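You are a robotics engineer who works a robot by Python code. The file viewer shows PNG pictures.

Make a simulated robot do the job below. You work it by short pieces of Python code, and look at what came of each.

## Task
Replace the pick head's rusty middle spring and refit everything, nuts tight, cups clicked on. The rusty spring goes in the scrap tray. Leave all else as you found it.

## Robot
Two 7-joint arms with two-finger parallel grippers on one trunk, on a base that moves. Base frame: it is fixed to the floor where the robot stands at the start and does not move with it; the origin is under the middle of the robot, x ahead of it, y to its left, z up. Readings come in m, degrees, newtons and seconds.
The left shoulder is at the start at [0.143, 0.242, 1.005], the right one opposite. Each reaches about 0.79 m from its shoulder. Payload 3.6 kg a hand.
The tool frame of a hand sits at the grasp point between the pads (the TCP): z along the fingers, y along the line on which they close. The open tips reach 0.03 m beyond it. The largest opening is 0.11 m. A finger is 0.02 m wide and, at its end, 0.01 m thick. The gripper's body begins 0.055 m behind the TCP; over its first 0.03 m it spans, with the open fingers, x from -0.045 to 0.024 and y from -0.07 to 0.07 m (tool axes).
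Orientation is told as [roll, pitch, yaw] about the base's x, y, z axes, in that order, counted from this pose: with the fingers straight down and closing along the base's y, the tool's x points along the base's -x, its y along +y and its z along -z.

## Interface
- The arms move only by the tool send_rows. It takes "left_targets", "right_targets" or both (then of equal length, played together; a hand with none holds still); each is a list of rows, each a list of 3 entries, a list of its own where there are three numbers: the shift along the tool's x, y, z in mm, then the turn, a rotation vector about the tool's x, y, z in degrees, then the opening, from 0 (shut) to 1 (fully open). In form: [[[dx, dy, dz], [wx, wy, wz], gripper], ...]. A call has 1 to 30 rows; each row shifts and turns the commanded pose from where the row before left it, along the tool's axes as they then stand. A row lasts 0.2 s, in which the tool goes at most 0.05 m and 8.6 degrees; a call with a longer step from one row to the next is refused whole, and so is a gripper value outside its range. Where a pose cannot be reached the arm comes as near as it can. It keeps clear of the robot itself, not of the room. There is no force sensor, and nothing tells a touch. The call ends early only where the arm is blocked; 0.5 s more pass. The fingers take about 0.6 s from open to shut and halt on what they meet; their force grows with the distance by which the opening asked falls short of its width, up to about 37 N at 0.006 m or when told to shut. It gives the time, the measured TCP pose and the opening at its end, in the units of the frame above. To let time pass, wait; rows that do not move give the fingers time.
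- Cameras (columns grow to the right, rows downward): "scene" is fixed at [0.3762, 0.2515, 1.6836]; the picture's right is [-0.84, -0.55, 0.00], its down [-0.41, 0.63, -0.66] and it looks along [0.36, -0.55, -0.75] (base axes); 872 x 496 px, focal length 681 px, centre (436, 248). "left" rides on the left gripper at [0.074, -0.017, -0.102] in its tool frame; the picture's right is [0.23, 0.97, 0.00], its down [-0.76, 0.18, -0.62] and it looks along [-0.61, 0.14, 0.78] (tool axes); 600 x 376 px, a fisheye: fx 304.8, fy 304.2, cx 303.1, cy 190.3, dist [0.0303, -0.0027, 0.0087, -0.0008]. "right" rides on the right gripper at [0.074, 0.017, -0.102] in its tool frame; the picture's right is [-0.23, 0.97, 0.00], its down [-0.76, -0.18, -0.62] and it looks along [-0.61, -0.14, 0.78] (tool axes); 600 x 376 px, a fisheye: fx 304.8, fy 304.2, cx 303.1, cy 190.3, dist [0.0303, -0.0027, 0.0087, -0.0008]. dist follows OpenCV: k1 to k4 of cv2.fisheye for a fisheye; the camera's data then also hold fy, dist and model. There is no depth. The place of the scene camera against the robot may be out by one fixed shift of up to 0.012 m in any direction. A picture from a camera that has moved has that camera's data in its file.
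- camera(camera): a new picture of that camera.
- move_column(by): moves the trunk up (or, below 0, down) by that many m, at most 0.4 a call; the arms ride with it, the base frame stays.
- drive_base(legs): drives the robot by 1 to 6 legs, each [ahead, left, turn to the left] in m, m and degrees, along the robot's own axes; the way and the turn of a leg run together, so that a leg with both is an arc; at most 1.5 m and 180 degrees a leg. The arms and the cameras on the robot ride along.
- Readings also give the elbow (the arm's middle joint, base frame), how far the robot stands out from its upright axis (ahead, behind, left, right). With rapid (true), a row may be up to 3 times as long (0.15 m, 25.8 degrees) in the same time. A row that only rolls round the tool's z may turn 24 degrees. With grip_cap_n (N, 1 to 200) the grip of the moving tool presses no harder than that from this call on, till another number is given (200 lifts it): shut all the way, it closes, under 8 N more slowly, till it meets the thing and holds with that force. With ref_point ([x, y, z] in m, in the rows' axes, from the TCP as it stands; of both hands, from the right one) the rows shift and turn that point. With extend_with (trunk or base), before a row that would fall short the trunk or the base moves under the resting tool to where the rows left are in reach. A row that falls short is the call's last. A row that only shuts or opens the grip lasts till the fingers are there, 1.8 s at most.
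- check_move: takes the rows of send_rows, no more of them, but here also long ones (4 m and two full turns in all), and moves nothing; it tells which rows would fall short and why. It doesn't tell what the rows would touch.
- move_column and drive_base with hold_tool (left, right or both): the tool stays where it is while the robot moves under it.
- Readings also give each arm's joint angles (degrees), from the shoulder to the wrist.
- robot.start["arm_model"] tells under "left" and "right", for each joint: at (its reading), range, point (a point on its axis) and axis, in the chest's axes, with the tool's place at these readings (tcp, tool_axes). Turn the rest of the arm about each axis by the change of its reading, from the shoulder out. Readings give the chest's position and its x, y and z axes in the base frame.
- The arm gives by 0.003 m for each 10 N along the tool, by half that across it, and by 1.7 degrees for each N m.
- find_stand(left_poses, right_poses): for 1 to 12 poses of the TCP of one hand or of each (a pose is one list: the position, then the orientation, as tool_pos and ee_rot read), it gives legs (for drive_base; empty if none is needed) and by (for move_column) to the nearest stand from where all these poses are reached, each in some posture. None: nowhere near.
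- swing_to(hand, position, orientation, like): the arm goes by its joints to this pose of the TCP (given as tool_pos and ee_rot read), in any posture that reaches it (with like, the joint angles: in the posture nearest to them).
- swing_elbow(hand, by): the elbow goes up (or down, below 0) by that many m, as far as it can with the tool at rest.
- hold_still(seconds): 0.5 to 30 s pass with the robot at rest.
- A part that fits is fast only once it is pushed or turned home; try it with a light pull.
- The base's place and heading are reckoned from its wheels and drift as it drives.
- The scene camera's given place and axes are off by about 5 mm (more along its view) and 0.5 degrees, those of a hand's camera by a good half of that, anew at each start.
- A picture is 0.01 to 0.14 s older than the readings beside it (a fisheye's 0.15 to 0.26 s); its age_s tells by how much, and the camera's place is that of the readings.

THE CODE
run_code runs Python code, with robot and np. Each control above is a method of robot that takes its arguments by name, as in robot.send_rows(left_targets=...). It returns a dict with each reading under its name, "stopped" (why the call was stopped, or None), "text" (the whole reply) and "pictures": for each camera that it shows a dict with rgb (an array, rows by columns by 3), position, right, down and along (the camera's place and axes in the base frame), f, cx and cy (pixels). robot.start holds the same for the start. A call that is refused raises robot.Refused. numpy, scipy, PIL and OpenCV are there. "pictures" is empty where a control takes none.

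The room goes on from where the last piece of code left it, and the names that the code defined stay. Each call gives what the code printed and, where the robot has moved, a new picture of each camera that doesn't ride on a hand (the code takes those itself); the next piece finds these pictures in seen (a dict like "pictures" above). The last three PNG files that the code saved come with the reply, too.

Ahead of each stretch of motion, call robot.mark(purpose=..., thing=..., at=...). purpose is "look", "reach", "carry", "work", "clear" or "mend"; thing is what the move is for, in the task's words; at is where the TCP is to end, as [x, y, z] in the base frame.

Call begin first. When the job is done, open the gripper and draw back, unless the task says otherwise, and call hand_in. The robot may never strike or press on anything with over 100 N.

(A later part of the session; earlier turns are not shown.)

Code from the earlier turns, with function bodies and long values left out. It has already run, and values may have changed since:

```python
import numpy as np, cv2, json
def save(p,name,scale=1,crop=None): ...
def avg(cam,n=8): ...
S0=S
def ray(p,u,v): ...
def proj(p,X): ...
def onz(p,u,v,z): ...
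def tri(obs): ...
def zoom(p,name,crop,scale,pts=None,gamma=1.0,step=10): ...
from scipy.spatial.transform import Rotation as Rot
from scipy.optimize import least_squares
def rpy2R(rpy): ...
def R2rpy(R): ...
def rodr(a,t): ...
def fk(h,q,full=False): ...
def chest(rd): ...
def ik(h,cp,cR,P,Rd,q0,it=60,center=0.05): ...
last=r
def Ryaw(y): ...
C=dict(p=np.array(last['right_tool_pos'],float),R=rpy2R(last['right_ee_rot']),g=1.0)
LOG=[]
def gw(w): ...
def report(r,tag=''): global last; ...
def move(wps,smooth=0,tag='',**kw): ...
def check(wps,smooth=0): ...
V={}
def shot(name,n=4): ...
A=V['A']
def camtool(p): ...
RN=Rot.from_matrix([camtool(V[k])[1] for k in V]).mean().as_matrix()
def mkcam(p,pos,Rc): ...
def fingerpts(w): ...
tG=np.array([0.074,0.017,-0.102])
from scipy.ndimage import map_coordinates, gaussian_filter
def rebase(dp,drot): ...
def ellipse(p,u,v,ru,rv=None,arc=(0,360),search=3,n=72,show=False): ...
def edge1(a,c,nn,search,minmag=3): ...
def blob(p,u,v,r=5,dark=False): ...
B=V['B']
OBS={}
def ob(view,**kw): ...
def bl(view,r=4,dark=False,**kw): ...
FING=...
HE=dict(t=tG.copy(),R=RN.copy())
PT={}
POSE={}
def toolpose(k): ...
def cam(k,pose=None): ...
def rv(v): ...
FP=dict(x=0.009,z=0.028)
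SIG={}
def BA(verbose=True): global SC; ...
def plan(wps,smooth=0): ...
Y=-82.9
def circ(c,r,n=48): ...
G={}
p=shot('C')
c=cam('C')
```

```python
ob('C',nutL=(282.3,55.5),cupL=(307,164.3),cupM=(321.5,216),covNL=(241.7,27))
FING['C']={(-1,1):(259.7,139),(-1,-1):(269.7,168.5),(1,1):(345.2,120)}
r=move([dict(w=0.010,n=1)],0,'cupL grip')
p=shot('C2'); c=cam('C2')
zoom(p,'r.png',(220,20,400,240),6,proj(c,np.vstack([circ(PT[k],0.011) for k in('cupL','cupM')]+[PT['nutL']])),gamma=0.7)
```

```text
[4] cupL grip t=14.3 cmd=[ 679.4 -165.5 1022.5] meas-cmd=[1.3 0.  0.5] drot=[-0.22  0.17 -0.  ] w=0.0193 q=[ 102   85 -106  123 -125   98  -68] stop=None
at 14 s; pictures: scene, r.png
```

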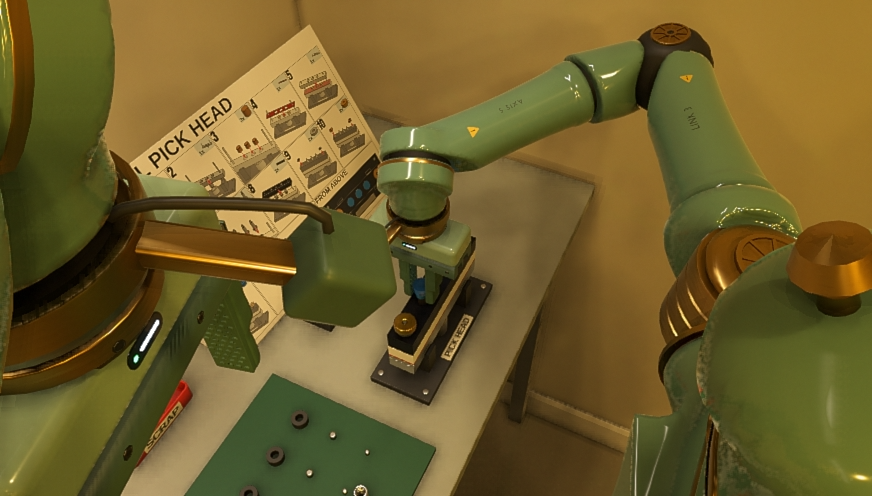

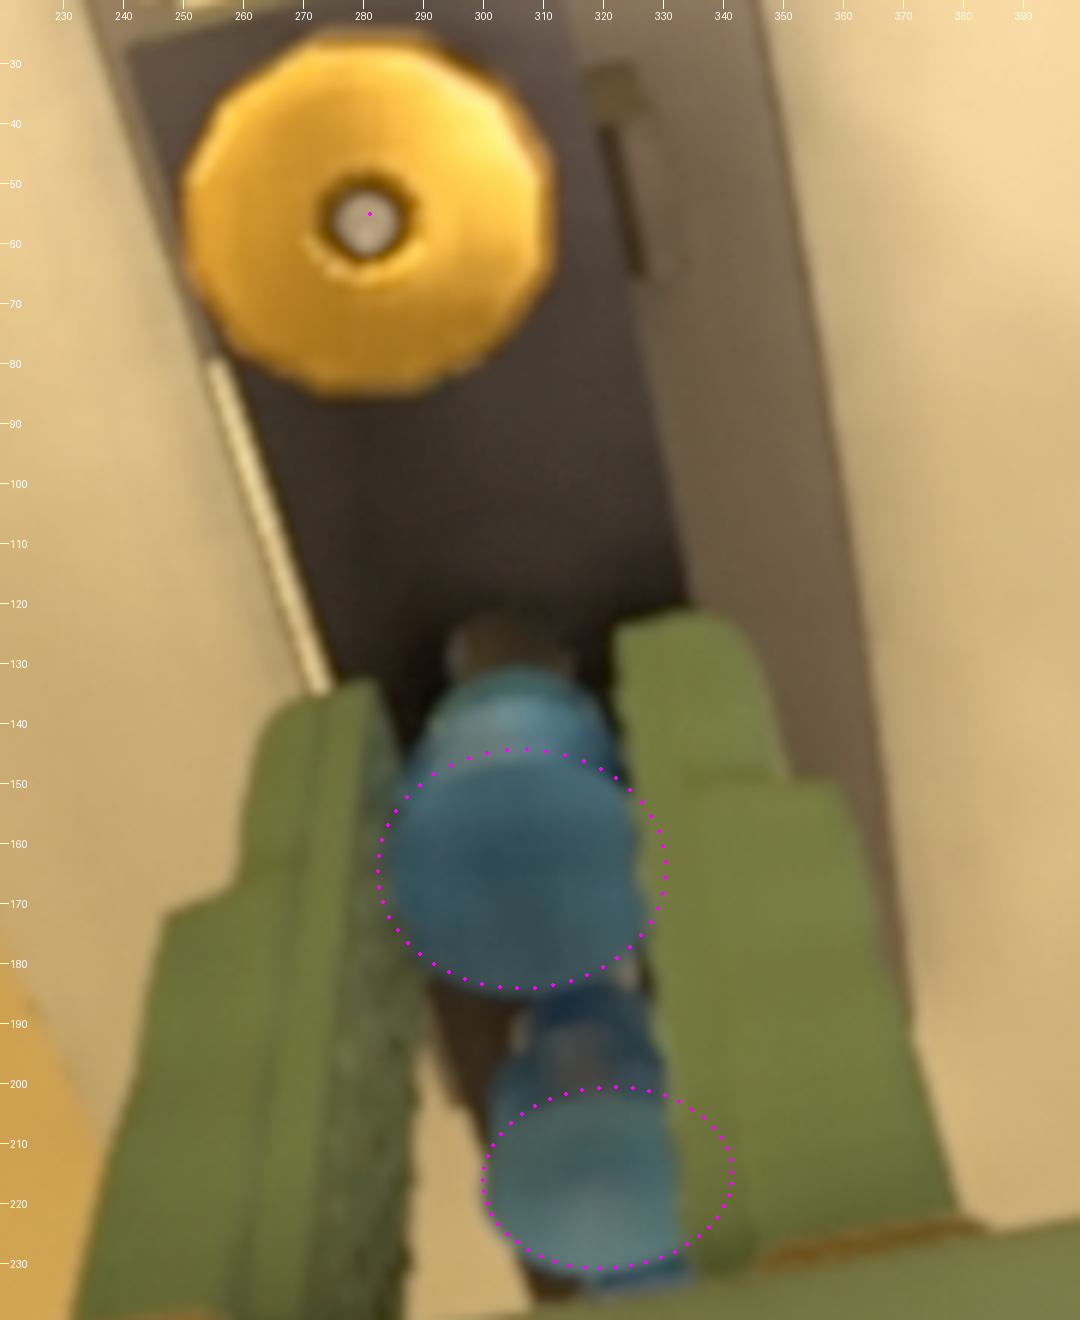

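```python
FING['C2']={(-1,1):(281.5,132.5),(1,1):(321.7,123.7)}
ey=Ryaw(Y)[:,1]; ex=Ryaw(Y)[:,0]
G['cupL']=G['cupL']+0.0007*ey
robot.mark(purpose='work',thing='left cup',at=list(G['cupL']+[0,0,0.022]))
r=move([dict(p=G['cupL']+[0,0,0.003],n=1),dict(p=G['cupL']+[0,0,0.022],v=4)],0,'cupL pull')
p=shot('C3'); c=cam('C3')
zoom(p,'r.png',(220,0,400,240),6,proj(c,np.vstack([circ(PT[k],0.011) for k in('cupM',)]+[circ(PT['cupL']+[0,0,.022],.011),PT['nutL'],PT['covNL']])),gamma=0.6)
S1=avg('scene',4); zoom(S1,'s.png',(360,210,500,410),6,gamma=0.7)
```

```text
[5] cupL pull t=15.8 cmd=[ 680.1 -165.4 1044.5] meas-cmd=[ 0.8  0.4 -0.5] drot=[-0.22  0.17 -0.  ] w=0.0193 q=[ 104   85 -104  124 -124  103  -70] stop=None
at 16 s; pictures: scene, r.png, s.png
```

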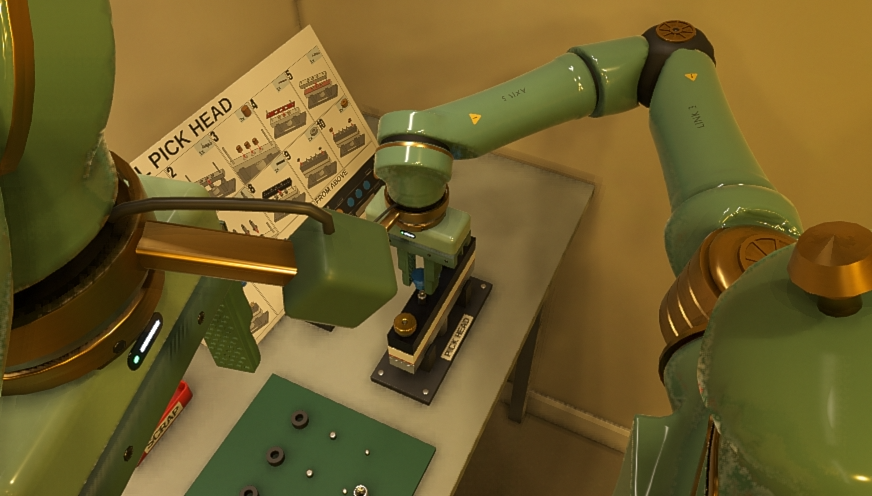

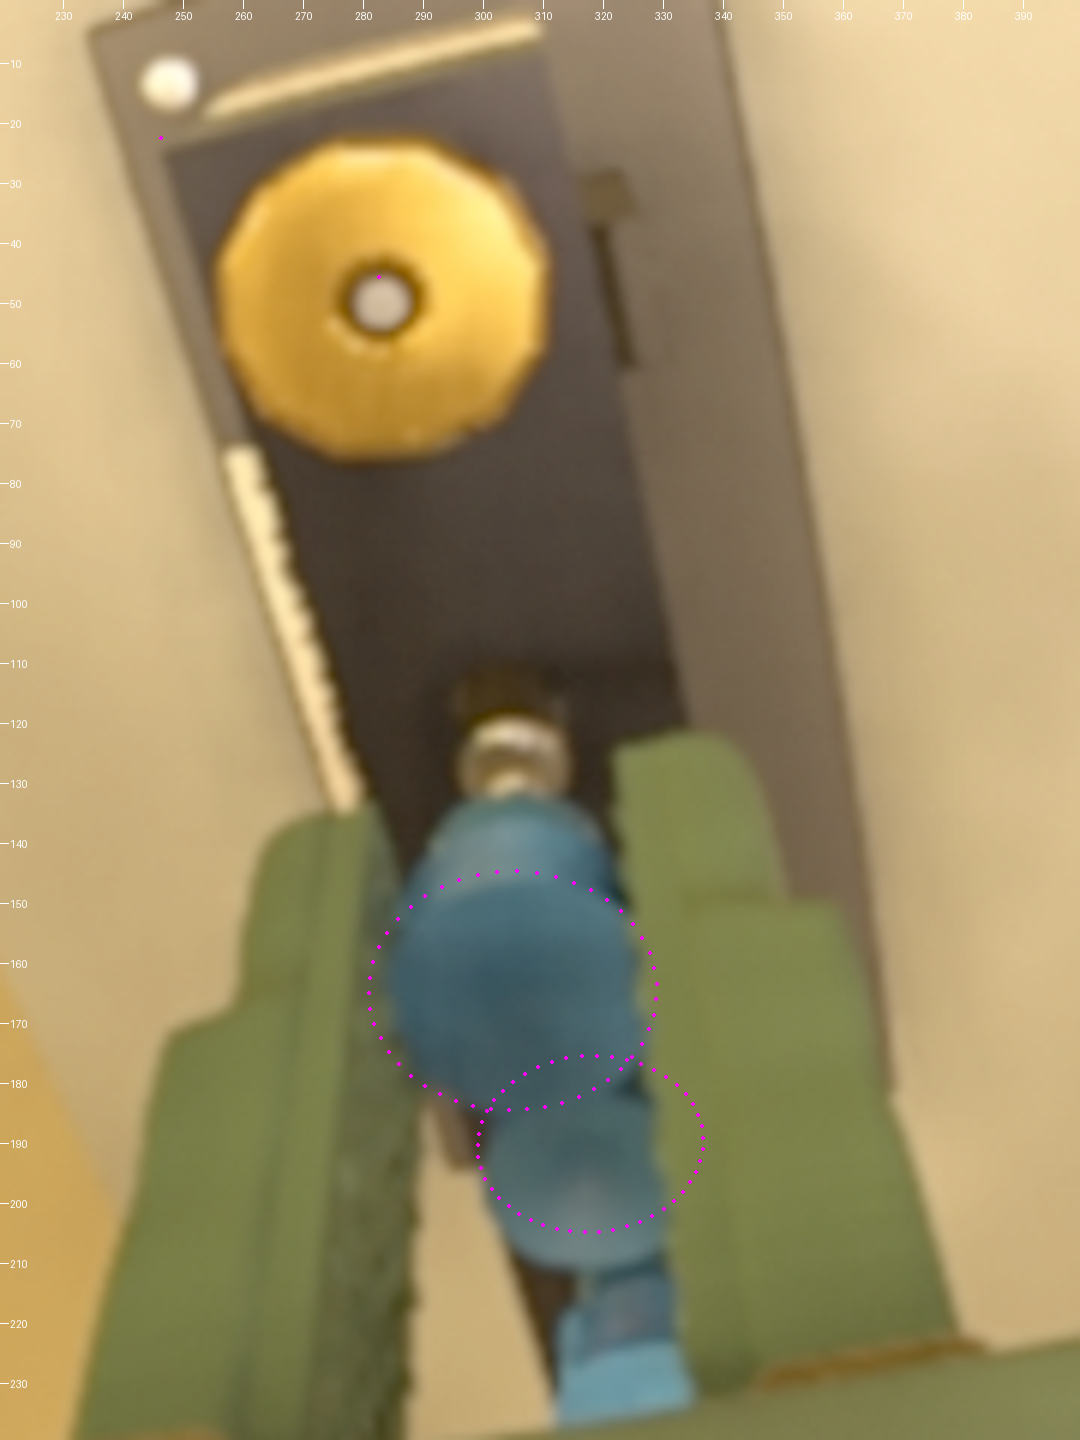

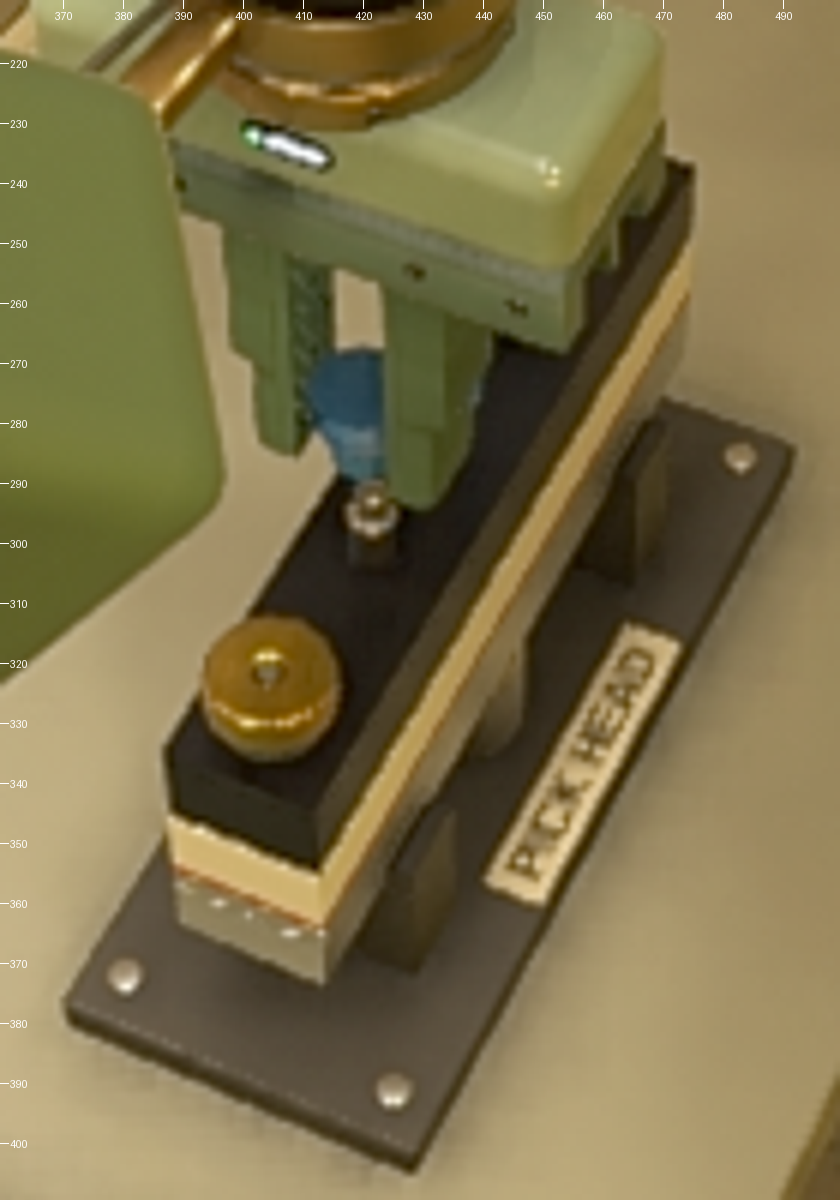

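```python
p=shot('C4'); c=cam('C4'); print(p['age_s'],V['C3']['age_s'],p['position'],V['C3']['position'],V['C2']['position'],V['C']['position'])
print(proj(c,PT['s2']),blob(p,247.5,13.3,6),blob(V['C3'],247.5,13.3,6),proj(c,PT['nutL']),blob(p,283,49.5,6))
zoom(p,'r.png',(150,0,500,240),4,proj(c,np.vstack([circ(PT[k],0.011) for k in('cupM',)]+[PT[k] for k in ('nutL','covNL','s2','lab1','lab4','covFL')])),gamma=0.6)
print(last['text'])
```

```text
0.174 0.174 [ 0.6897 -0.0898  1.1451] [ 0.6897 -0.0898  1.1451] [ 0.6897 -0.0911  1.125 ] [ 0.6892 -0.091   1.1247]
[248.1439  11.4938] (np.float64(247.90971748686044), np.float64(13.057383842304585)) (np.float64(247.90426976353015), np.float64(13.064206498475906)) [282.6936  45.6005] (np.float64(283.308090110513), np.float64(49.91201473505243))
time_s: 15.8
left_tool_pos: [0.5326, 0.2222, 1.4303]
left_ee_rot: [-0.1, 0.0, 20.6]
left_gripper_width: 0.11
left_joint angles: [149.7, 9.5, -96.2, 73.6, -89.7, 136.5, -161.9]
left_elbow: [0.3464, 0.4134, 1.5116]
right_tool_pos: [0.6809, -0.165, 1.044]
right_ee_rot: [-0.2, -0.2, -82.9]
right_gripper_width: 0.0193
right_joint angles: [103.8, 84.9, -104.1, 123.7, -124.5, 102.8, -69.9]
right_elbow: [0.5076, -0.3964, 1.2593]
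right joints allow a turn about the tool's z of: [240.0, -100.0]
trunk travel left (down, up): [-0.374, 0.389]
robot x, y, heading: [0.2174, 0.0802, 20.4]
stands out: [0.41, 0.303, 0.331, 0.617]
chest position: [0.2458, 0.094, 1.2605]
chest axes: [[0.9334, 0.3476, -0.0895], [-0.349, 0.9371, 0.0001], [0.0839, 0.0311, 0.996]]
at 16 s; pictures: r.png
```

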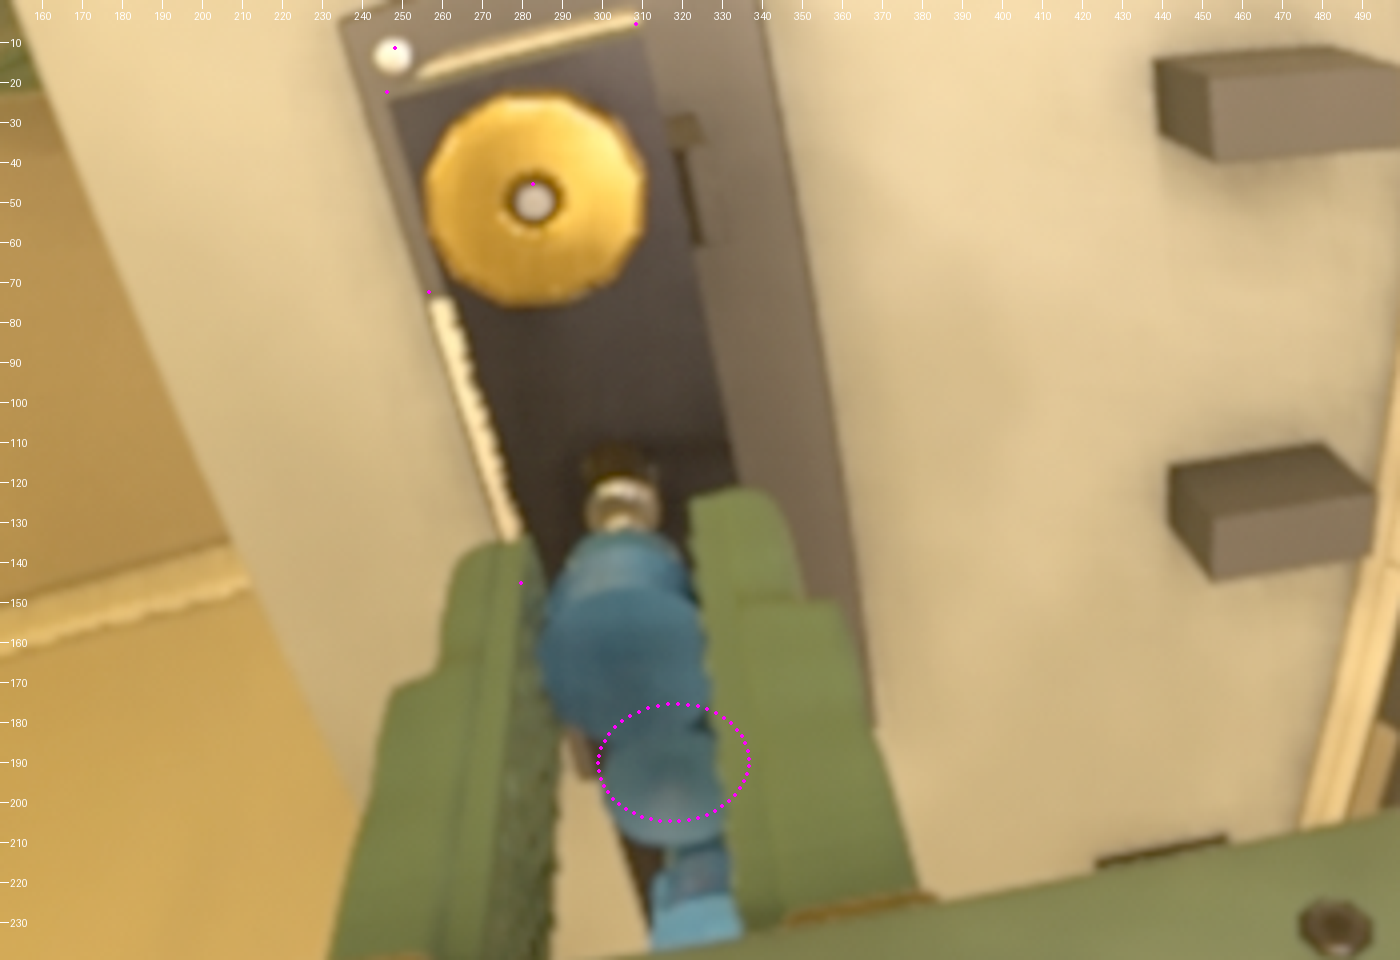

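```python
c=cam('C')
for rr in (0.006,0.007,0.008):
    for h in (0.018,0.020,0.022,0.024):
        uv=proj(c,circ(PT['cupL']+[0.0005,0,-h],rr)); print(rr,h,uv[:,1].min().round(1),uv[:,0].min().round(1),uv[:,0].max().round(1))
mu=np.array([0.9925,0.1222,0]);mv=np.array([-0.1222,0.9925,0]);m0=np.array([0.586,-0.0507,0])
def mat(u,v,z): return m0+mu*u/1000+mv*v/1000+[0,0,z]
Z=dict(n=2)
PK={}
PK['cupL']=mat(34,72,0.900)
robot.mark(purpose='carry',thing='left cup',at=list(PK['cupL']))
r=move([dict(d=[0,0,0.018],v=18),dict(p=mat(55,-5,1.055)),dict(p=PK['cupL']+[0,0,0.06]),dict(p=PK['cupL']+[0,0,0.022],v=20),dict(n=1)],2,'cupL above mat')
p=shot('D'); c=cam('D')
zoom(p,'r.png',(130,0,520,240),4,proj(c,np.vstack([PT[k] for k in ('sp1','sp2','cp1','cp2','r1','r2','mat1','mat2','s1','s2')])),gamma=0.7)
```

```text
0.006 0.018 135.0 295.3 318.9
0.006 0.02 133.1 295.3 318.8
0.006 0.022 131.2 295.4 318.6
0.006 0.024 129.4 295.5 318.4
0.007 0.018 133.2 293.3 320.9
0.007 0.02 131.3 293.4 320.7
0.007 0.022 129.5 293.5 320.5
0.007 0.024 127.7 293.6 320.4
0.008 0.018 131.4 291.3 322.9
0.008 0.02 129.5 291.4 322.7
0.008 0.022 127.7 291.6 322.5
0.008 0.024 126.0 291.7 322.3
[6] cupL above mat t=19.0 cmd=[610.9  24.9 922. ] meas-cmd=[ 1.4 -0.9  0.2] drot=[-0.22  0.17 -0.  ] w=0.0193 q=[  83   48 -106  123 -137   89  -24] stop=None
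at 19 s; pictures: scene, r.png
```

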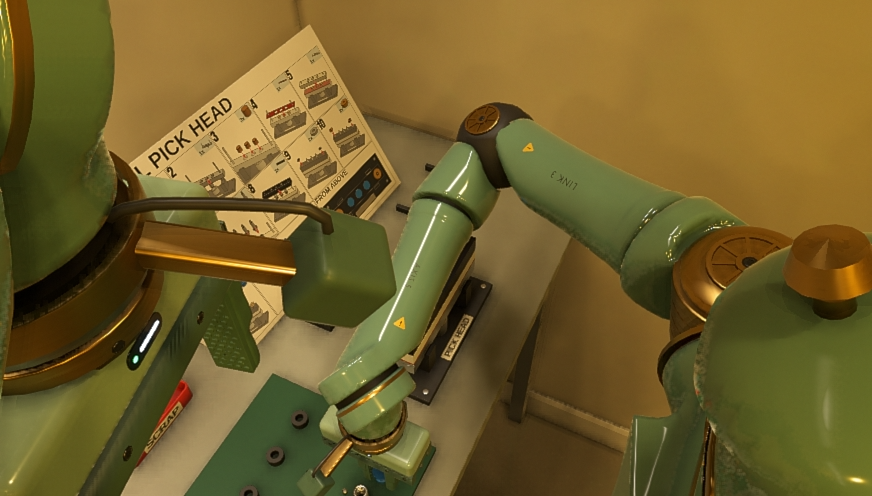

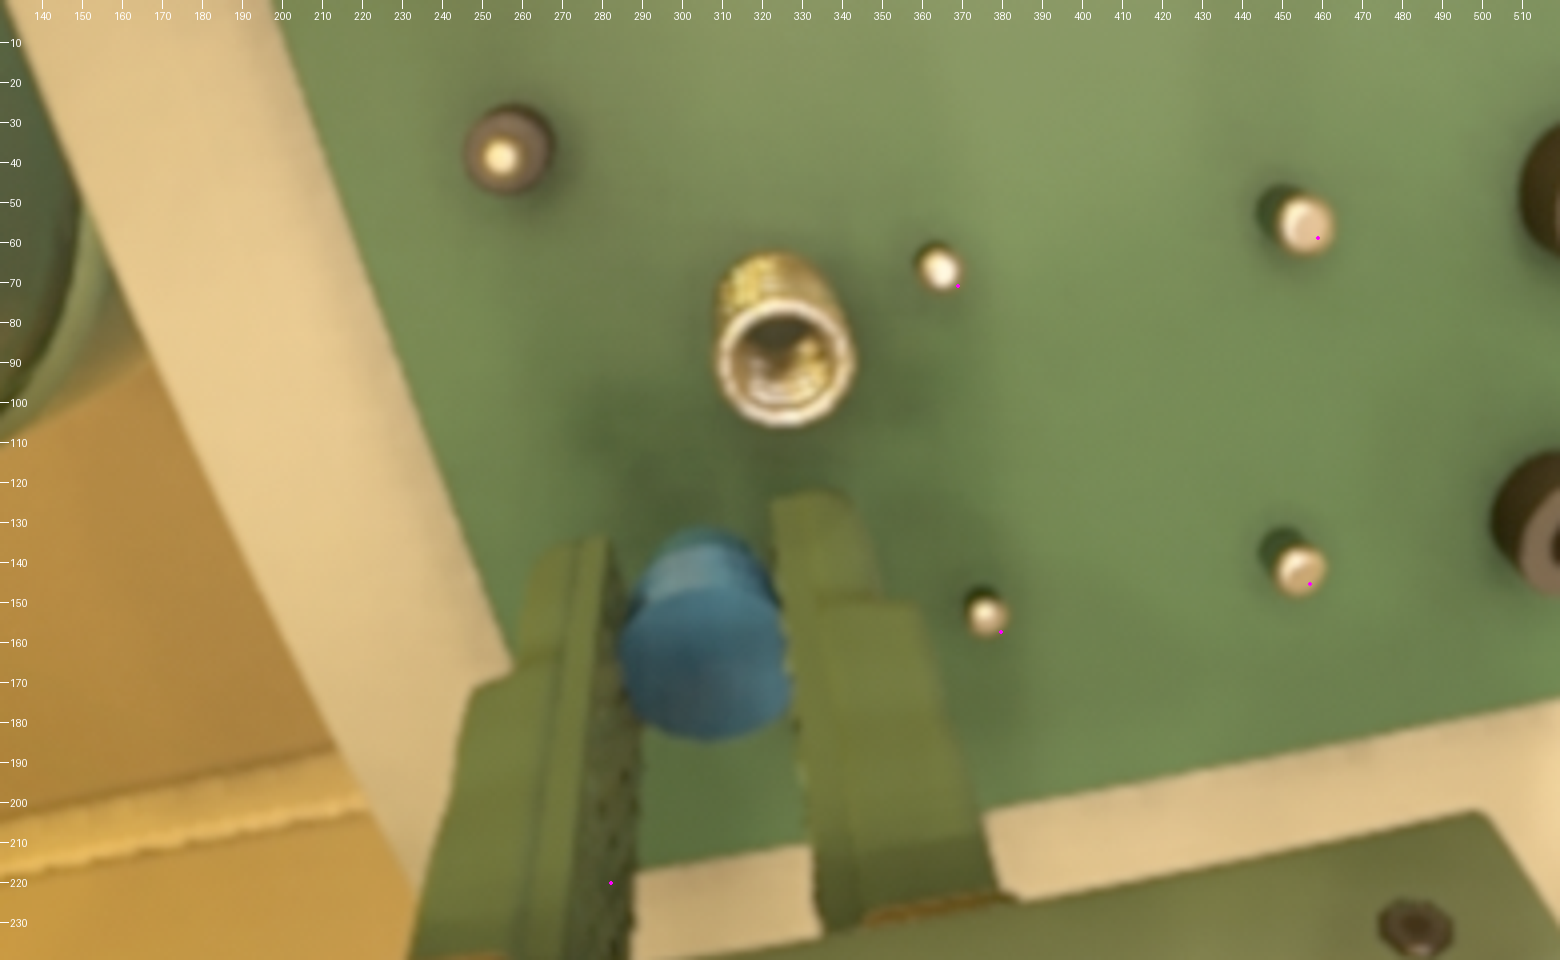

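```python
ob('D',sp2=(364.7,66.8),sp1=(376.2,153.4),cp2=(456,55.7),cp1=(454.5,141.7),spr=(325.7,89.8),pegA=(254.7,38.7))
ob('v0',spr=(340.2,37.6)); bl('v0',r=3,pegA=(356.5,22.7)); ob('S',spr=(360.6,491.6))
BA()
c=cam('D')
def zof(c,xy,uv):
    o,d=ray(c,*uv); t=(np.array(xy[:2])-o[:2])@d[:2]/(d[:2]@d[:2]); return o[2]+t*d[2]
print(zof(c,PT['cp2'],(450.3,52.3)),zof(c,PT['cp1'],(450.3,137.3)),zof(c,PT['sp1'],(375,150.7)),zof(c,PT['spr'],(323,76.5)))
for z in (0.864,0.866,0.868):
    print(z,[((onz(c,u,v,z)-m0)@mv*1000).round(1) for u,v in ((310,214),(400,197.3),(500,177.5))],((onz(cam('v0'),285.5,60,z)-m0)@mv*1000).round(1),((onz(cam('A'),405,63,z)-m0)@mv*1000).round(1))
zoom(V['D'],'r.png',(230,10,480,180),6,gamma=0.7)
```

```text
HE [ 2.2526 -0.8285 -2.7505  0.0198  0.0598 -0.0258] sd [0.719  0.3781 1.2518 0.1289 0.1363 0.1048] 
scene [ 7.1338  5.3804 -0.6819  0.5346  0.1886 -0.4902] finger {'x': np.float64(0.00962193868656161), 'z': np.float64(0.029582691170696014)} [0.2329 4.6649 1.073  1.2507 0.9709]
A [ 0.14 -0.33 -0.18 -0.06  0.01 -0.06]
B [ 0.07  0.47 -0.04 -0.   -0.04  0.07]
v0 [ 0.25  0.86 -0.97 -0.05  0.04 -0.05]
C [-0.19  0.19 -0.02 -0.09  0.09  0.02]
D [ 0.8  -0.37  0.13 -0.1   0.06  0.01]
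A rms 0.25 {}
B rms 0.21 {}
S rms 0.3 {}
v0 rms 0.25 {}
C rms 0.24 {}
D rms 0.14 {}
fv0 rms 0.67 {(-1, 1): [-0.3, 1.0]}
fA rms 0.83 {(-1, -1): [0.5, -0.9]}
fB rms 0.77 {(-1, 1): [-0.4, -0.9]}
fC rms 0.68 {}
fC2 rms 1.02 {(1, 1): [0.2, 1.2]}
nutL [ 673.5 -118.2  992.9] [0.3 0.5 1.5]
cupL [ 679.5 -165.7 1009.9] [0.3 0.6 1.4]
cupM [ 683.9 -199.6 1009.3] [0.4 0.7 1.4]
cupR [ 688.3 -233.8 1009.2] [0.5 0.8 1.6]
s2 [ 637.6 -106.6  872. ] [0.5 0.6 1.8]
s3 [ 661.8 -300.   872.3] [0.7 1.4 2.7]
lab1 [ 635.6 -164.2  870.8] [0.5 0.7 2. ]
lab2 [ 649.9 -162.5  871.3] [0.8 0.9 2.5]
lab3 [ 661.  -243.6  870.1] [1.1 1.6 3.6]
lab4 [ 645.9 -245.   871.2] [0.6 1.1 2.4]
covNL [ 654.1 -105.3  974.9] [0.3 0.5 1.4]
covFL [ 688.5 -100.5  974.9] [0.7 0.6 1.8]
covNR [ 678.9 -298.3  973.6] [0.6 1.3 1.9]
mat1 [830.2 -19.9 865.4] [1.2 0.9 2.3]
mat4 [804.6 175.8 867. ] [2.1 2.2 3.9]
sp1 [652.6   3.  871.9] [0.5 0.7 1.6]
cp1 [702.3   9.2 873.7] [0.6 0.7 1.6]
cp2 [695.1  63.3 874.4] [0.7 0.7 1.7]
cp3 [688.6 117.6 874.3] [1.2 1.7 3.5]
r1 [751.3  14.9 880.8] [0.8 0.8 2. ]
r2 [746.   69.7 878.3] [0.9 0.8 2. ]
r3 [738.9 124.8 877.1] [1.5 1.8 3.5]
nutR [ 693.6 -279.3  992.1] [0.6 1.4 2. ]
s1 [704.6 -98.1 871.2] [1.2 1.3 3.5]
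mat2 [585.3 -50.5 863.7] [0.8 1.  2.9]
sp2 [645.7  57.1 871.8] [0.6 0.8 2.3]
spr [623.8  51.9 888.6] [0.5 0.8 1.9]
pegA [592.8  78.5 878.4] [0.7 0.7 2.4]
0.8672065705495635 0.8677309487337319 0.8685395203418398 0.8671714430903033
0.864 [np.float64(-1.7), np.float64(-0.8), np.float64(-0.2)] -0.2 -5.4
0.866 [np.float64(0.1), np.float64(1.0), np.float64(1.6)] -0.1 -5.8
0.868 [np.float64(2.0), np.float64(2.8), np.float64(3.4)] -0.0 -6.1
at 19 s; pictures: r.png
```

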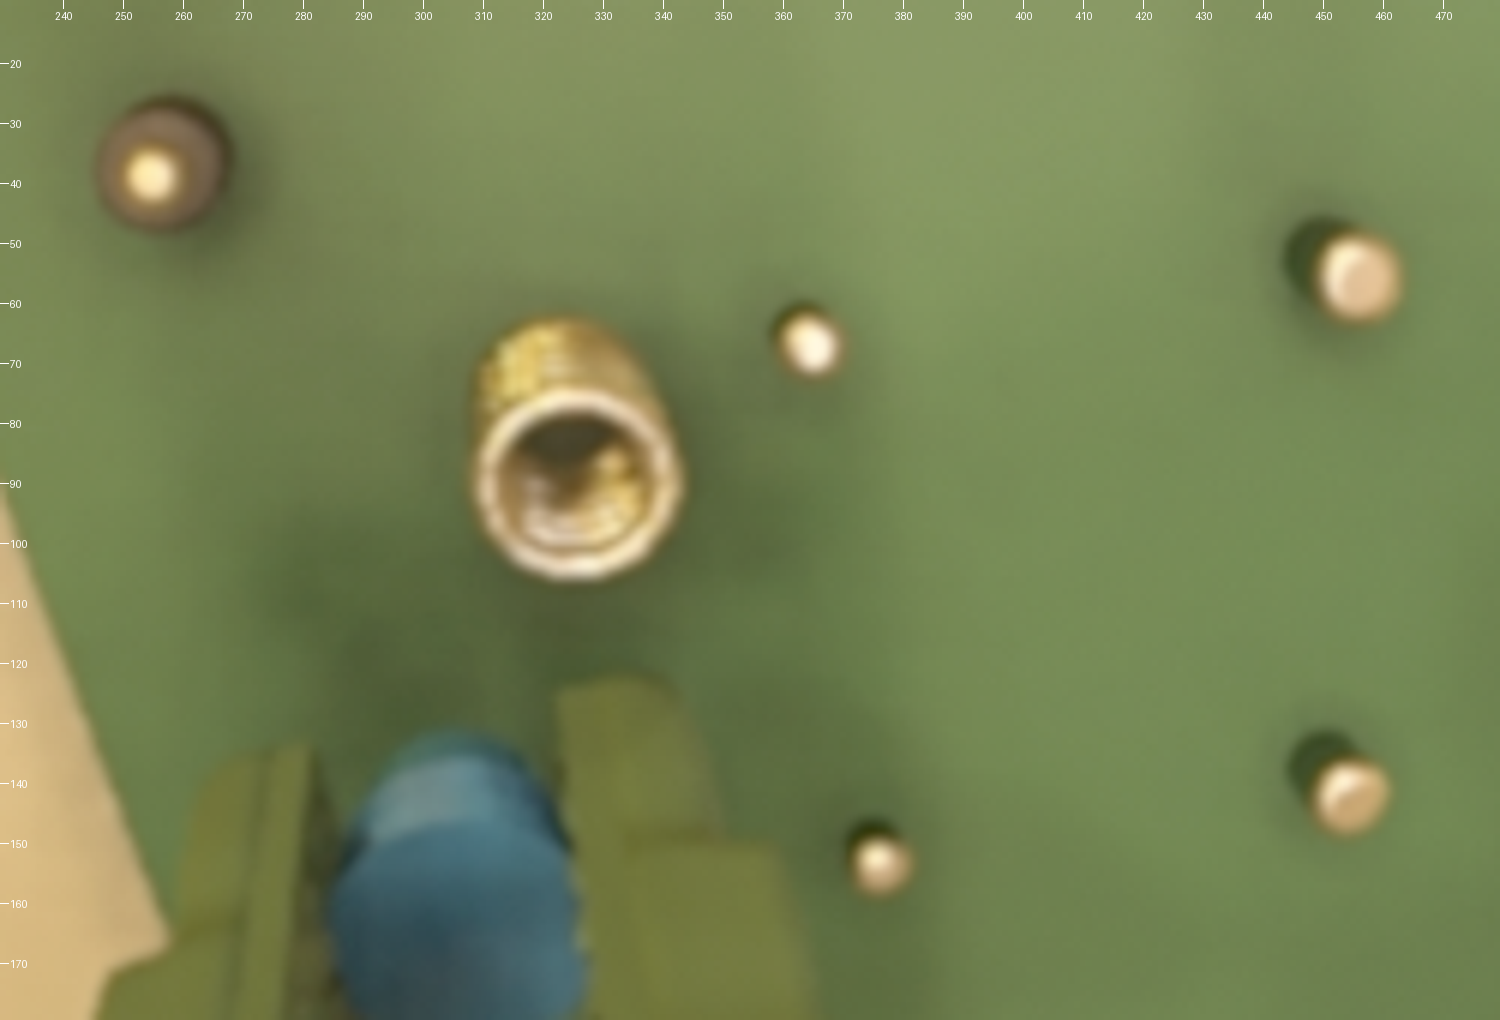

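```python
def pnp(k,pts,obs,prior=(3,0.08),he=None):
    l=LOG[V[k]['log']]; pts=np.array(pts);obs=np.array(obs)
    def f(x):
        c=cam(k,(l['cp']+x[:3]/1000,rv(np.radians(x[3:]))@l['cR']))
        return np.r_[(proj(c,pts)-obs).ravel()/0.3,x[:3]/prior[0],x[3:]/prior[1]]
    s=least_squares(f,np.zeros(6)); print(k,'pnp',s.x.round(2),'rms',np.sqrt(np.mean((s.fun[:-6]*.3)**2)).round(2))
    POSE[k]=(l['cp']+s.x[:3]/1000,rv(np.radians(s.x[3:]))@l['cR']); return s.x
PK['cupL'][2]=0.8992
r=move([dict(p=PK['cupL']+[0,0,0.005],v=10),dict(p=PK['cupL'],n=2),dict(n=2)],0,'cupL down')
p=shot('E'); c=cam('E')
zoom(p,'r.png',(230,10,500,200),6,proj(c,np.vstack([PT[k] for k in ('sp1','sp2','cp1','cp2','spr','pegA')])),gamma=0.7)
```

```text
[7] cupL down t=20.4 cmd=[610.9  24.9 899.2] meas-cmd=[2.4 1.  1.2] drot=[-0.07 -0.21  0.  ] w=0.0193 q=[  80   47 -106  121 -140   86  -23] stop=None
at 20 s; pictures: scene, r.png
```

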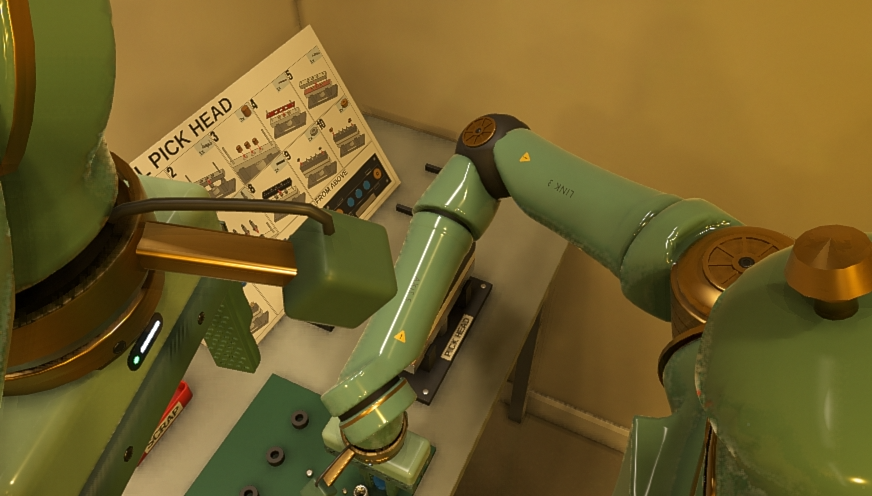

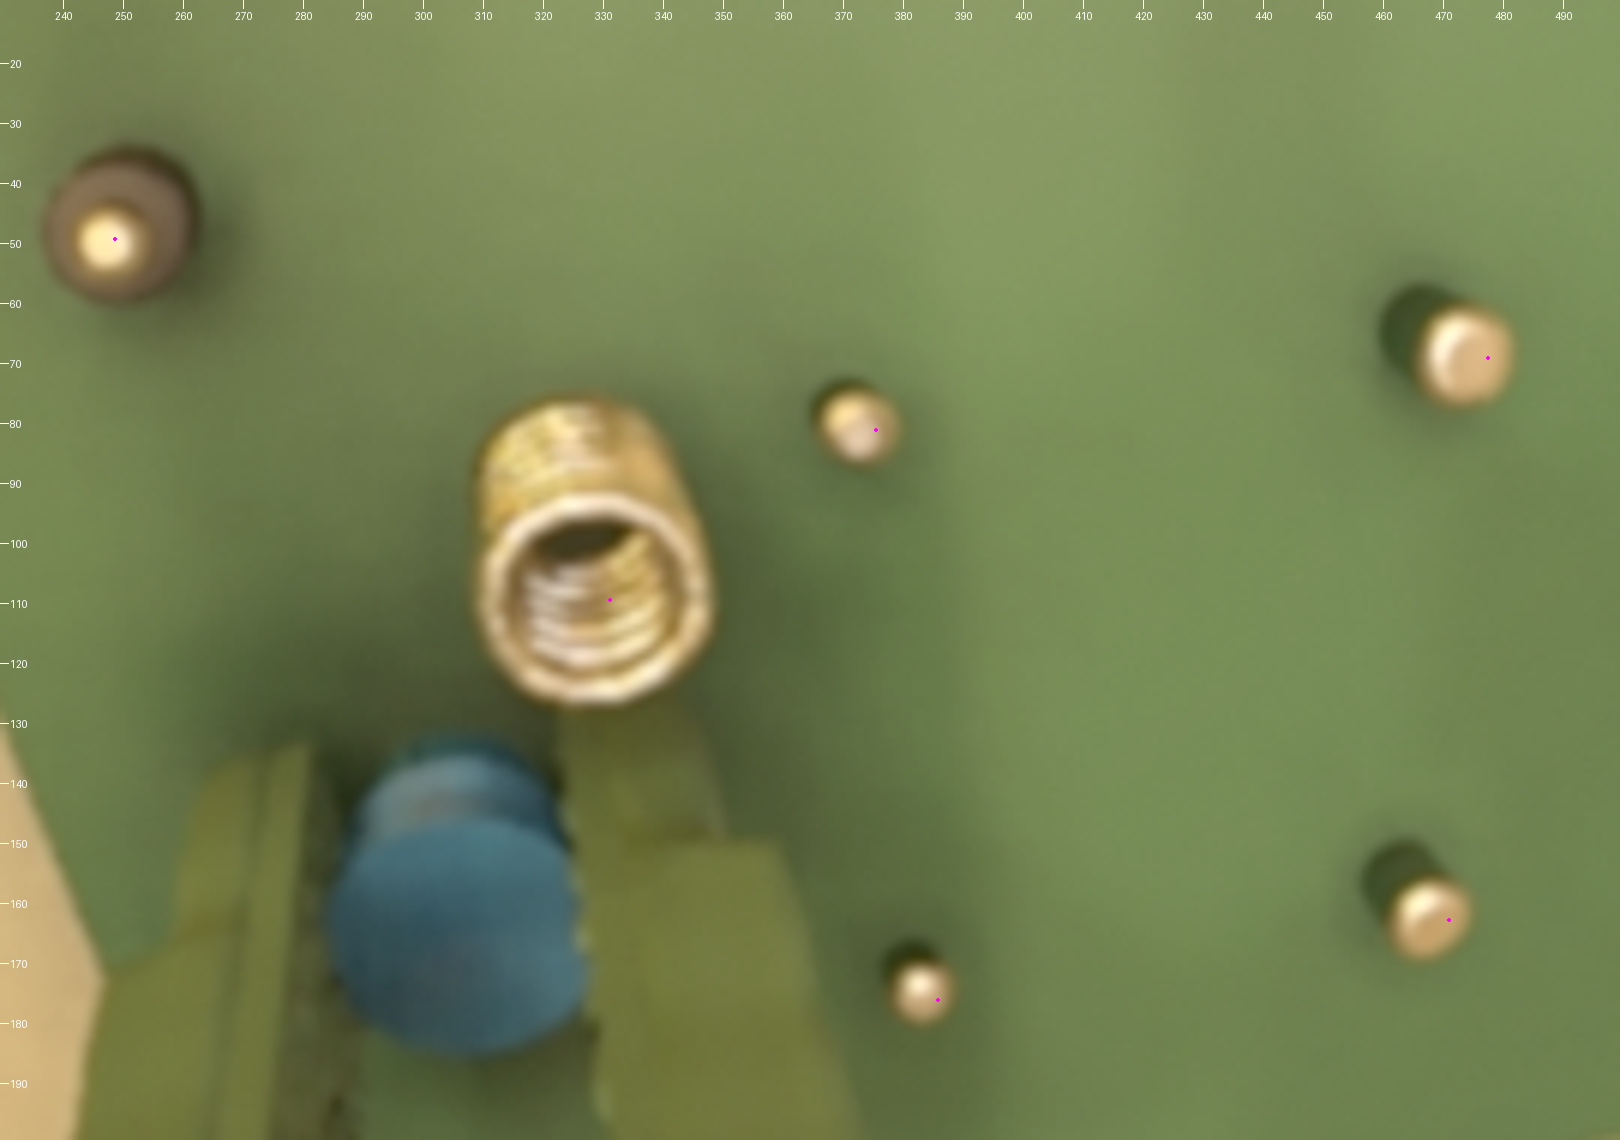

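```python
o=dict(sp2=(372.8,80.7),sp1=(383.3,175),cp2=(473.8,68.5),cp1=(467.6,162.5),spr=(328.8,109.2),pegA=(247.3,49.8))
pnp('E',[PT[k] for k in o],list(o.values()),prior=(3,0.15))
for k in ('C','C2','C3','D','E'):
    p_=V[k];l=LOG[p_['log']];Rc=np.array([p_['right'],p_['down'],p_['along']]).T
    Rt=Rc@RN.T; T=p_['position']-Rt@tG
    print(k,'cam-cmd',((T-l['cp'])*1000).round(1),np.degrees(Rot.from_matrix(Rt@l['cR'].T).as_rotvec()).round(2),'meas-cmd',((l['mp']-l['cp'])*1000).round(1),l['ch'][0],l['q'])
```

```text
E pnp [ 0.98  0.38  1.65  0.01 -0.05  0.07] rms 0.28
C cam-cmd [ 2.  -1.4  0.5] [-0.18  0.1   0.08] meas-cmd [0.8 0.2 0.2] [0.246  0.0939 1.2605] [101.8, 84.7, -106.2, 123.5, -124.9, 98.3, -67.7]
C2 cam-cmd [ 2.5 -1.5  0.7] [-0.17  0.12  0.06] meas-cmd [1.3 0.  0.5] [0.2459 0.0939 1.2605] [101.8, 84.7, -106.2, 123.4, -124.8, 98.4, -67.8]
C3 cam-cmd [ 1.8 -0.1 -1.3] [-0.09  0.01 -0.03] meas-cmd [ 0.8  0.4 -0.5] [0.2458 0.094  1.2605] [103.8, 84.9, -104.1, 123.7, -124.5, 102.8, -69.9]
D cam-cmd [ 2.6 -0.4 -0.1] [-0.17  0.07  0.04] meas-cmd [ 1.4 -0.9  0.2] [0.2481 0.0933 1.2602] [82.6, 48.3, -105.6, 123.4, -137.3, 88.6, -23.5]
E cam-cmd [ 3.2 -0.3  0.8] [ 0.01 -0.23 -0.06] meas-cmd [2.4 1.  1.2] [0.2478 0.0933 1.2603] [79.9, 47.4, -106.4, 121.2, -139.5, 86.2, -22.6]
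at 20 s; pictures: none, as the robot has not moved
```

```python
def grip(w,tag,**kw):
    p0=np.array(last['right_tool_pos']); c0=robot.camera(camera='right')['pictures']['right']['position']
    r=move([dict(w=w,n=1)],0,tag,**kw)
    c1=robot.camera(camera='right')['pictures']['right']['position']
    d=(np.array(r['right_tool_pos'])-p0); print('   shift in tool axes mm',(C['R'].T@d*1000).round(2),'cam',(C['R'].T@(c1-c0)*1000).round(2)); return d
robot.mark(purpose='clear',thing='left cup',at=list(PK['cupL']+[0,0,0.05]))
grip(0.036,'release cupL'); p=shot('E2')
zoom(p,'e2.png',(230,60,400,200),6,gamma=0.7)
PK['cupL'][2]=0.9003
G['cupM']=np.r_[PT['cupM'][:2],1.0222]+0.0006*ey
robot.mark(purpose='reach',thing='middle cup',at=list(G['cupM']))
r=move([dict(d=[0,0,0.035],v=18),dict(p=mat(50,20,1.04)),dict(p=np.r_[0.672,-0.13,1.075]),dict(p=G['cupM']+[0,0,0.045],v=30),dict(p=G['cupM'],v=15),dict(n=1)],2,'cupM pre')
p=shot('F'); c=cam('F')
zoom(p,'r.png',(220,0,400,240),6,proj(c,np.vstack([circ(PT[k],0.011) for k in('cupM','cupR')]+[PT['nutL']])),gamma=0.6)
```

```text
[8] release cupL t=21.0 cmd=[610.9  24.9 899.2] meas-cmd=[ 2.1  0.9 -1.1] drot=[ 0.04 -0.3   0.  ] w=0.036 q=[  80   47 -107  121 -140   86  -22] stop=None
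   shift in tool axes mm [-0.06 -0.31  2.3 ] cam [-0.38 -0.95  3.1 ]
[9] cupM pre t=25.1 cmd=[ 684.5 -199.5 1022.2] meas-cmd=[1.4 1.4 0.1] drot=[ 0.04 -0.3   0.  ] w=0.0361 q=[ 100   90 -103  122 -125   99  -75] stop=None
at 25 s; pictures: scene, e2.png, r.png
```

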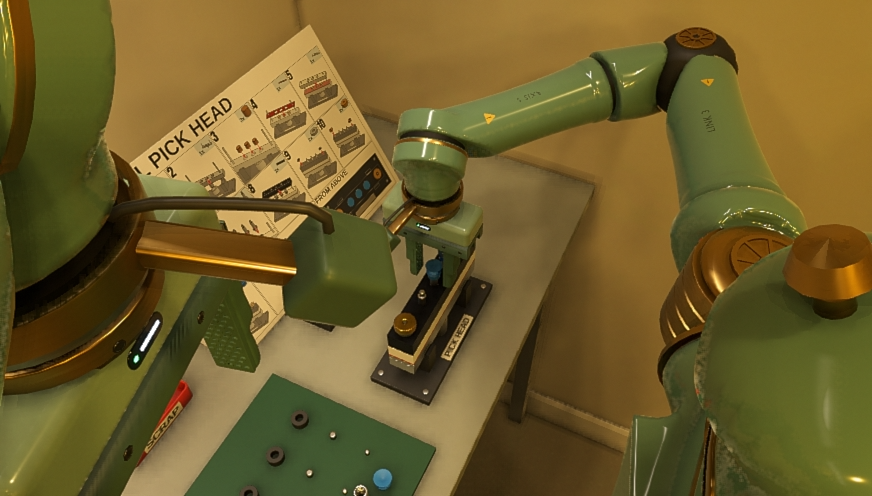

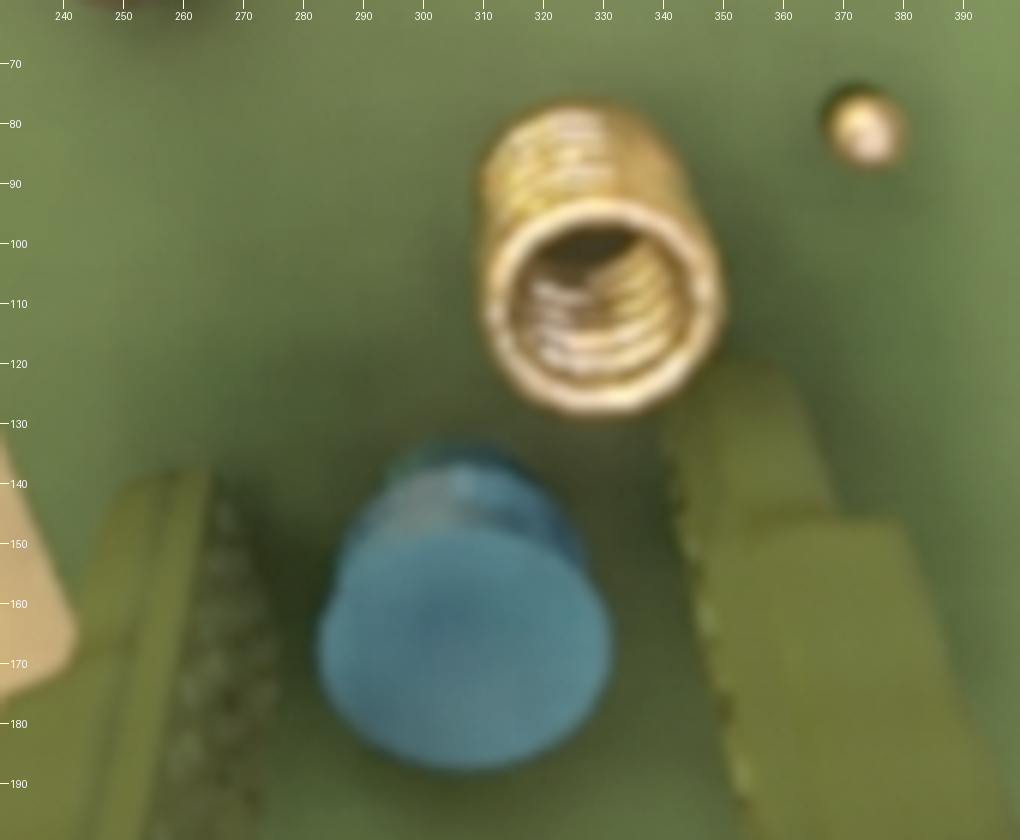

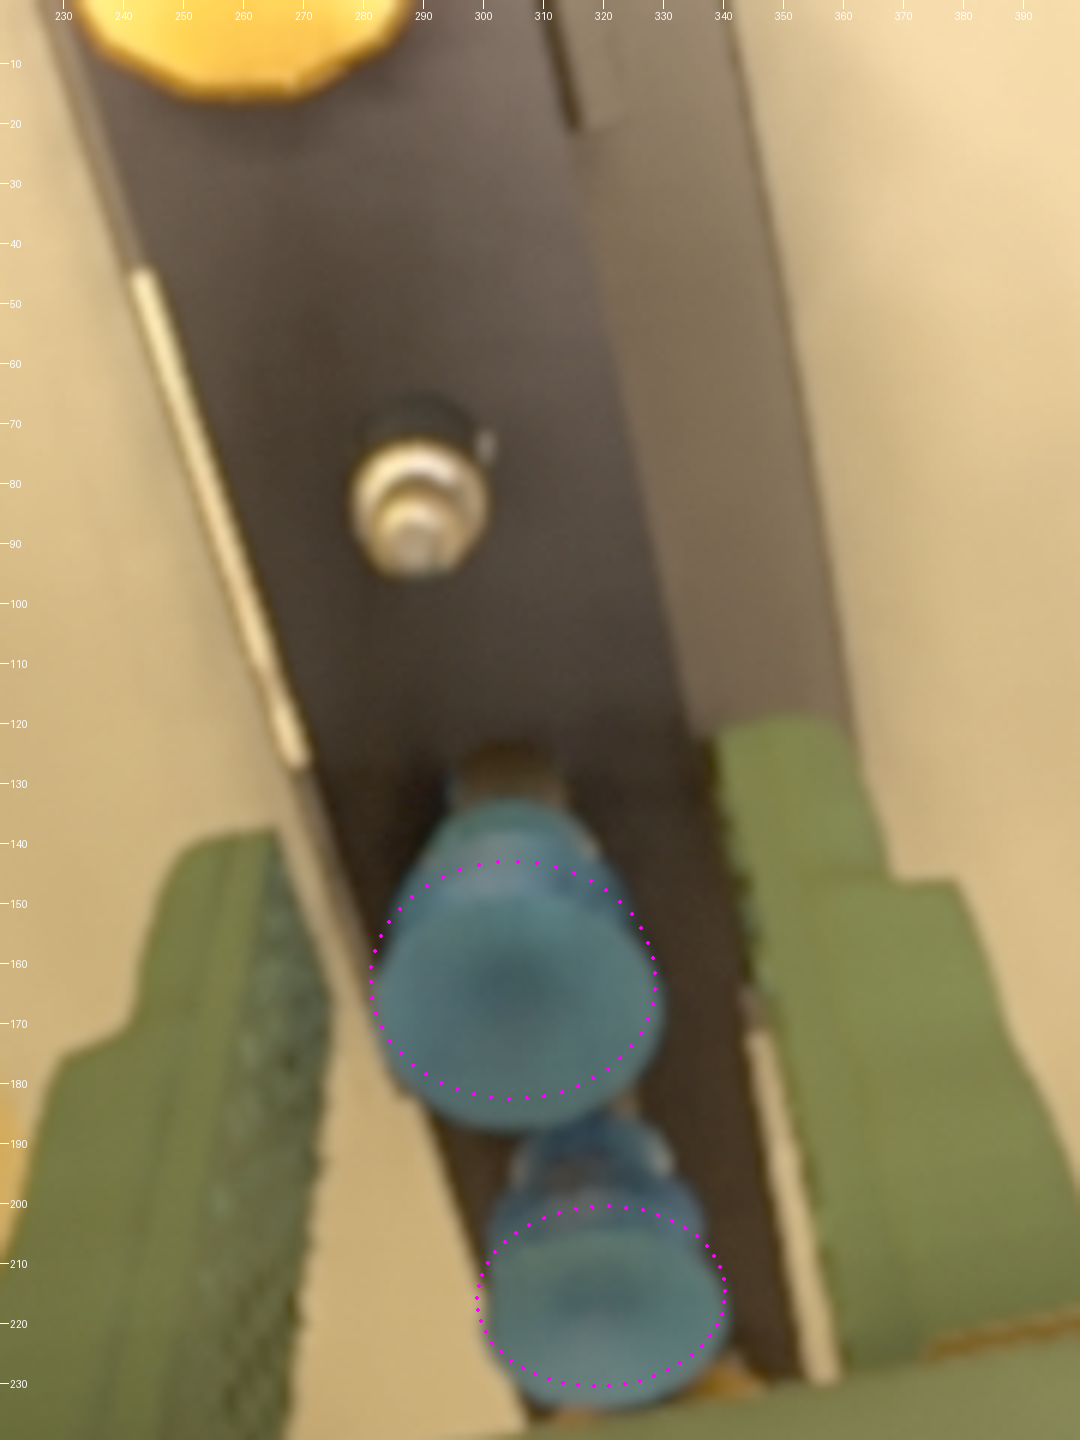

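```python
def camrep(*ks):
  for k in ks:
    p_=V[k];l=LOG[p_['log']];Rc=np.array([p_['right'],p_['down'],p_['along']]).T
    Rt=Rc@RN.T; T=p_['position']-Rt@tG
    Tq,Rq=fk('right',l['q']); Tq=l['ch'][0]+l['ch'][1]@Tq; Rq=l['ch'][1]@Rq
    print(k,'cam',((T-l['cp'])*1000).round(1),np.degrees(Rot.from_matrix(Rt@l['cR'].T).as_rotvec()).round(2),'meas',((l['mp']-l['cp'])*1000).round(1),np.degrees(Rot.from_matrix(l['mR']@l['cR'].T).as_rotvec()).round(2),'fk',((Tq-l['cp'])*1000).round(1),np.degrees(Rot.from_matrix(Rq@l['cR'].T).as_rotvec()).round(2),p_['age_s'])
camrep('v0','A','B','C','C2','C3','D','E','E2','F')
save(V['F'],'r.png',3); save(V['C'],'r2.png',3)
```

```text
v0 cam [ 3.8  0.  -1.5] [-0.1  -0.14 -0.03] meas [ 1.8  2.2 -2.4] [-0.06 -0.18  0.  ] fk [0.7 1.1 0.1] [-0.03 -0.16 -0.03] 0.182
A cam [ 2.9 -3.6  1.4] [-0.03  0.03 -0.09] meas [ 0.4 -0.7 -0.1] [-0.12  0.04 -0.1 ] fk [ 0.2 -0.7 -0. ] [-0.06 -0.12 -0.08] 0.175
B cam [ 1.  -0.5 -0.1] [ 0.05 -0.    0.12] meas [-0.6  0.5  0. ] [ 0.12 -0.05  0.1 ] fk [-1.2  1.1  0.7] [-0.01 -0.05  0.14] 0.191
C cam [ 2.  -1.4  0.5] [-0.18  0.1   0.08] meas [0.8 0.2 0.2] [-0.22  0.17 -0.  ] fk [-0.2  1.   1. ] [-0.13 -0.01  0.05] 0.174
C2 cam [ 2.5 -1.5  0.7] [-0.17  0.12  0.06] meas [1.3 0.  0.5] [-0.22  0.17 -0.  ] fk [-0.4  0.6  1. ] [-0.14  0.14 -0.02] 0.174
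C3 cam [ 1.8 -0.1 -1.3] [-0.09  0.01 -0.03] meas [ 0.8  0.4 -0.5] [-0.22  0.17 -0.  ] fk [ 0.2  1.6 -0.2] [-0.13  0.01 -0.03] 0.174
D cam [ 2.6 -0.4 -0.1] [-0.17  0.07  0.04] meas [ 1.4 -0.9  0.2] [-0.22  0.17 -0.  ] fk [ 2.1 -0.1  1.2] [-0.11  0.09  0.02] 0.173
E cam [ 3.2 -0.3  0.8] [ 0.01 -0.23 -0.06] meas [2.4 1.  1.2] [-0.07 -0.21  0.  ] fk [2.9 0.5 3. ] [ 0.06 -0.31  0.  ] 0.173
E2 cam [ 2.6 -0.8 -2.4] [ 0.04 -0.33  0.03] meas [ 2.1  0.9 -1.1] [ 0.04 -0.3   0.  ] fk [ 2.3 -0.5  0. ] [-0.04 -0.28 -0.05] 0.173
F cam [1.8 0.7 0.2] [ 0.05 -0.22  0.01] meas [1.4 1.4 0.1] [ 0.04 -0.3   0.  ] fk [1.3 0.7 1.8] [ 0.   -0.39  0.  ] 0.189
at 25 s; pictures: r.png, r2.png
```

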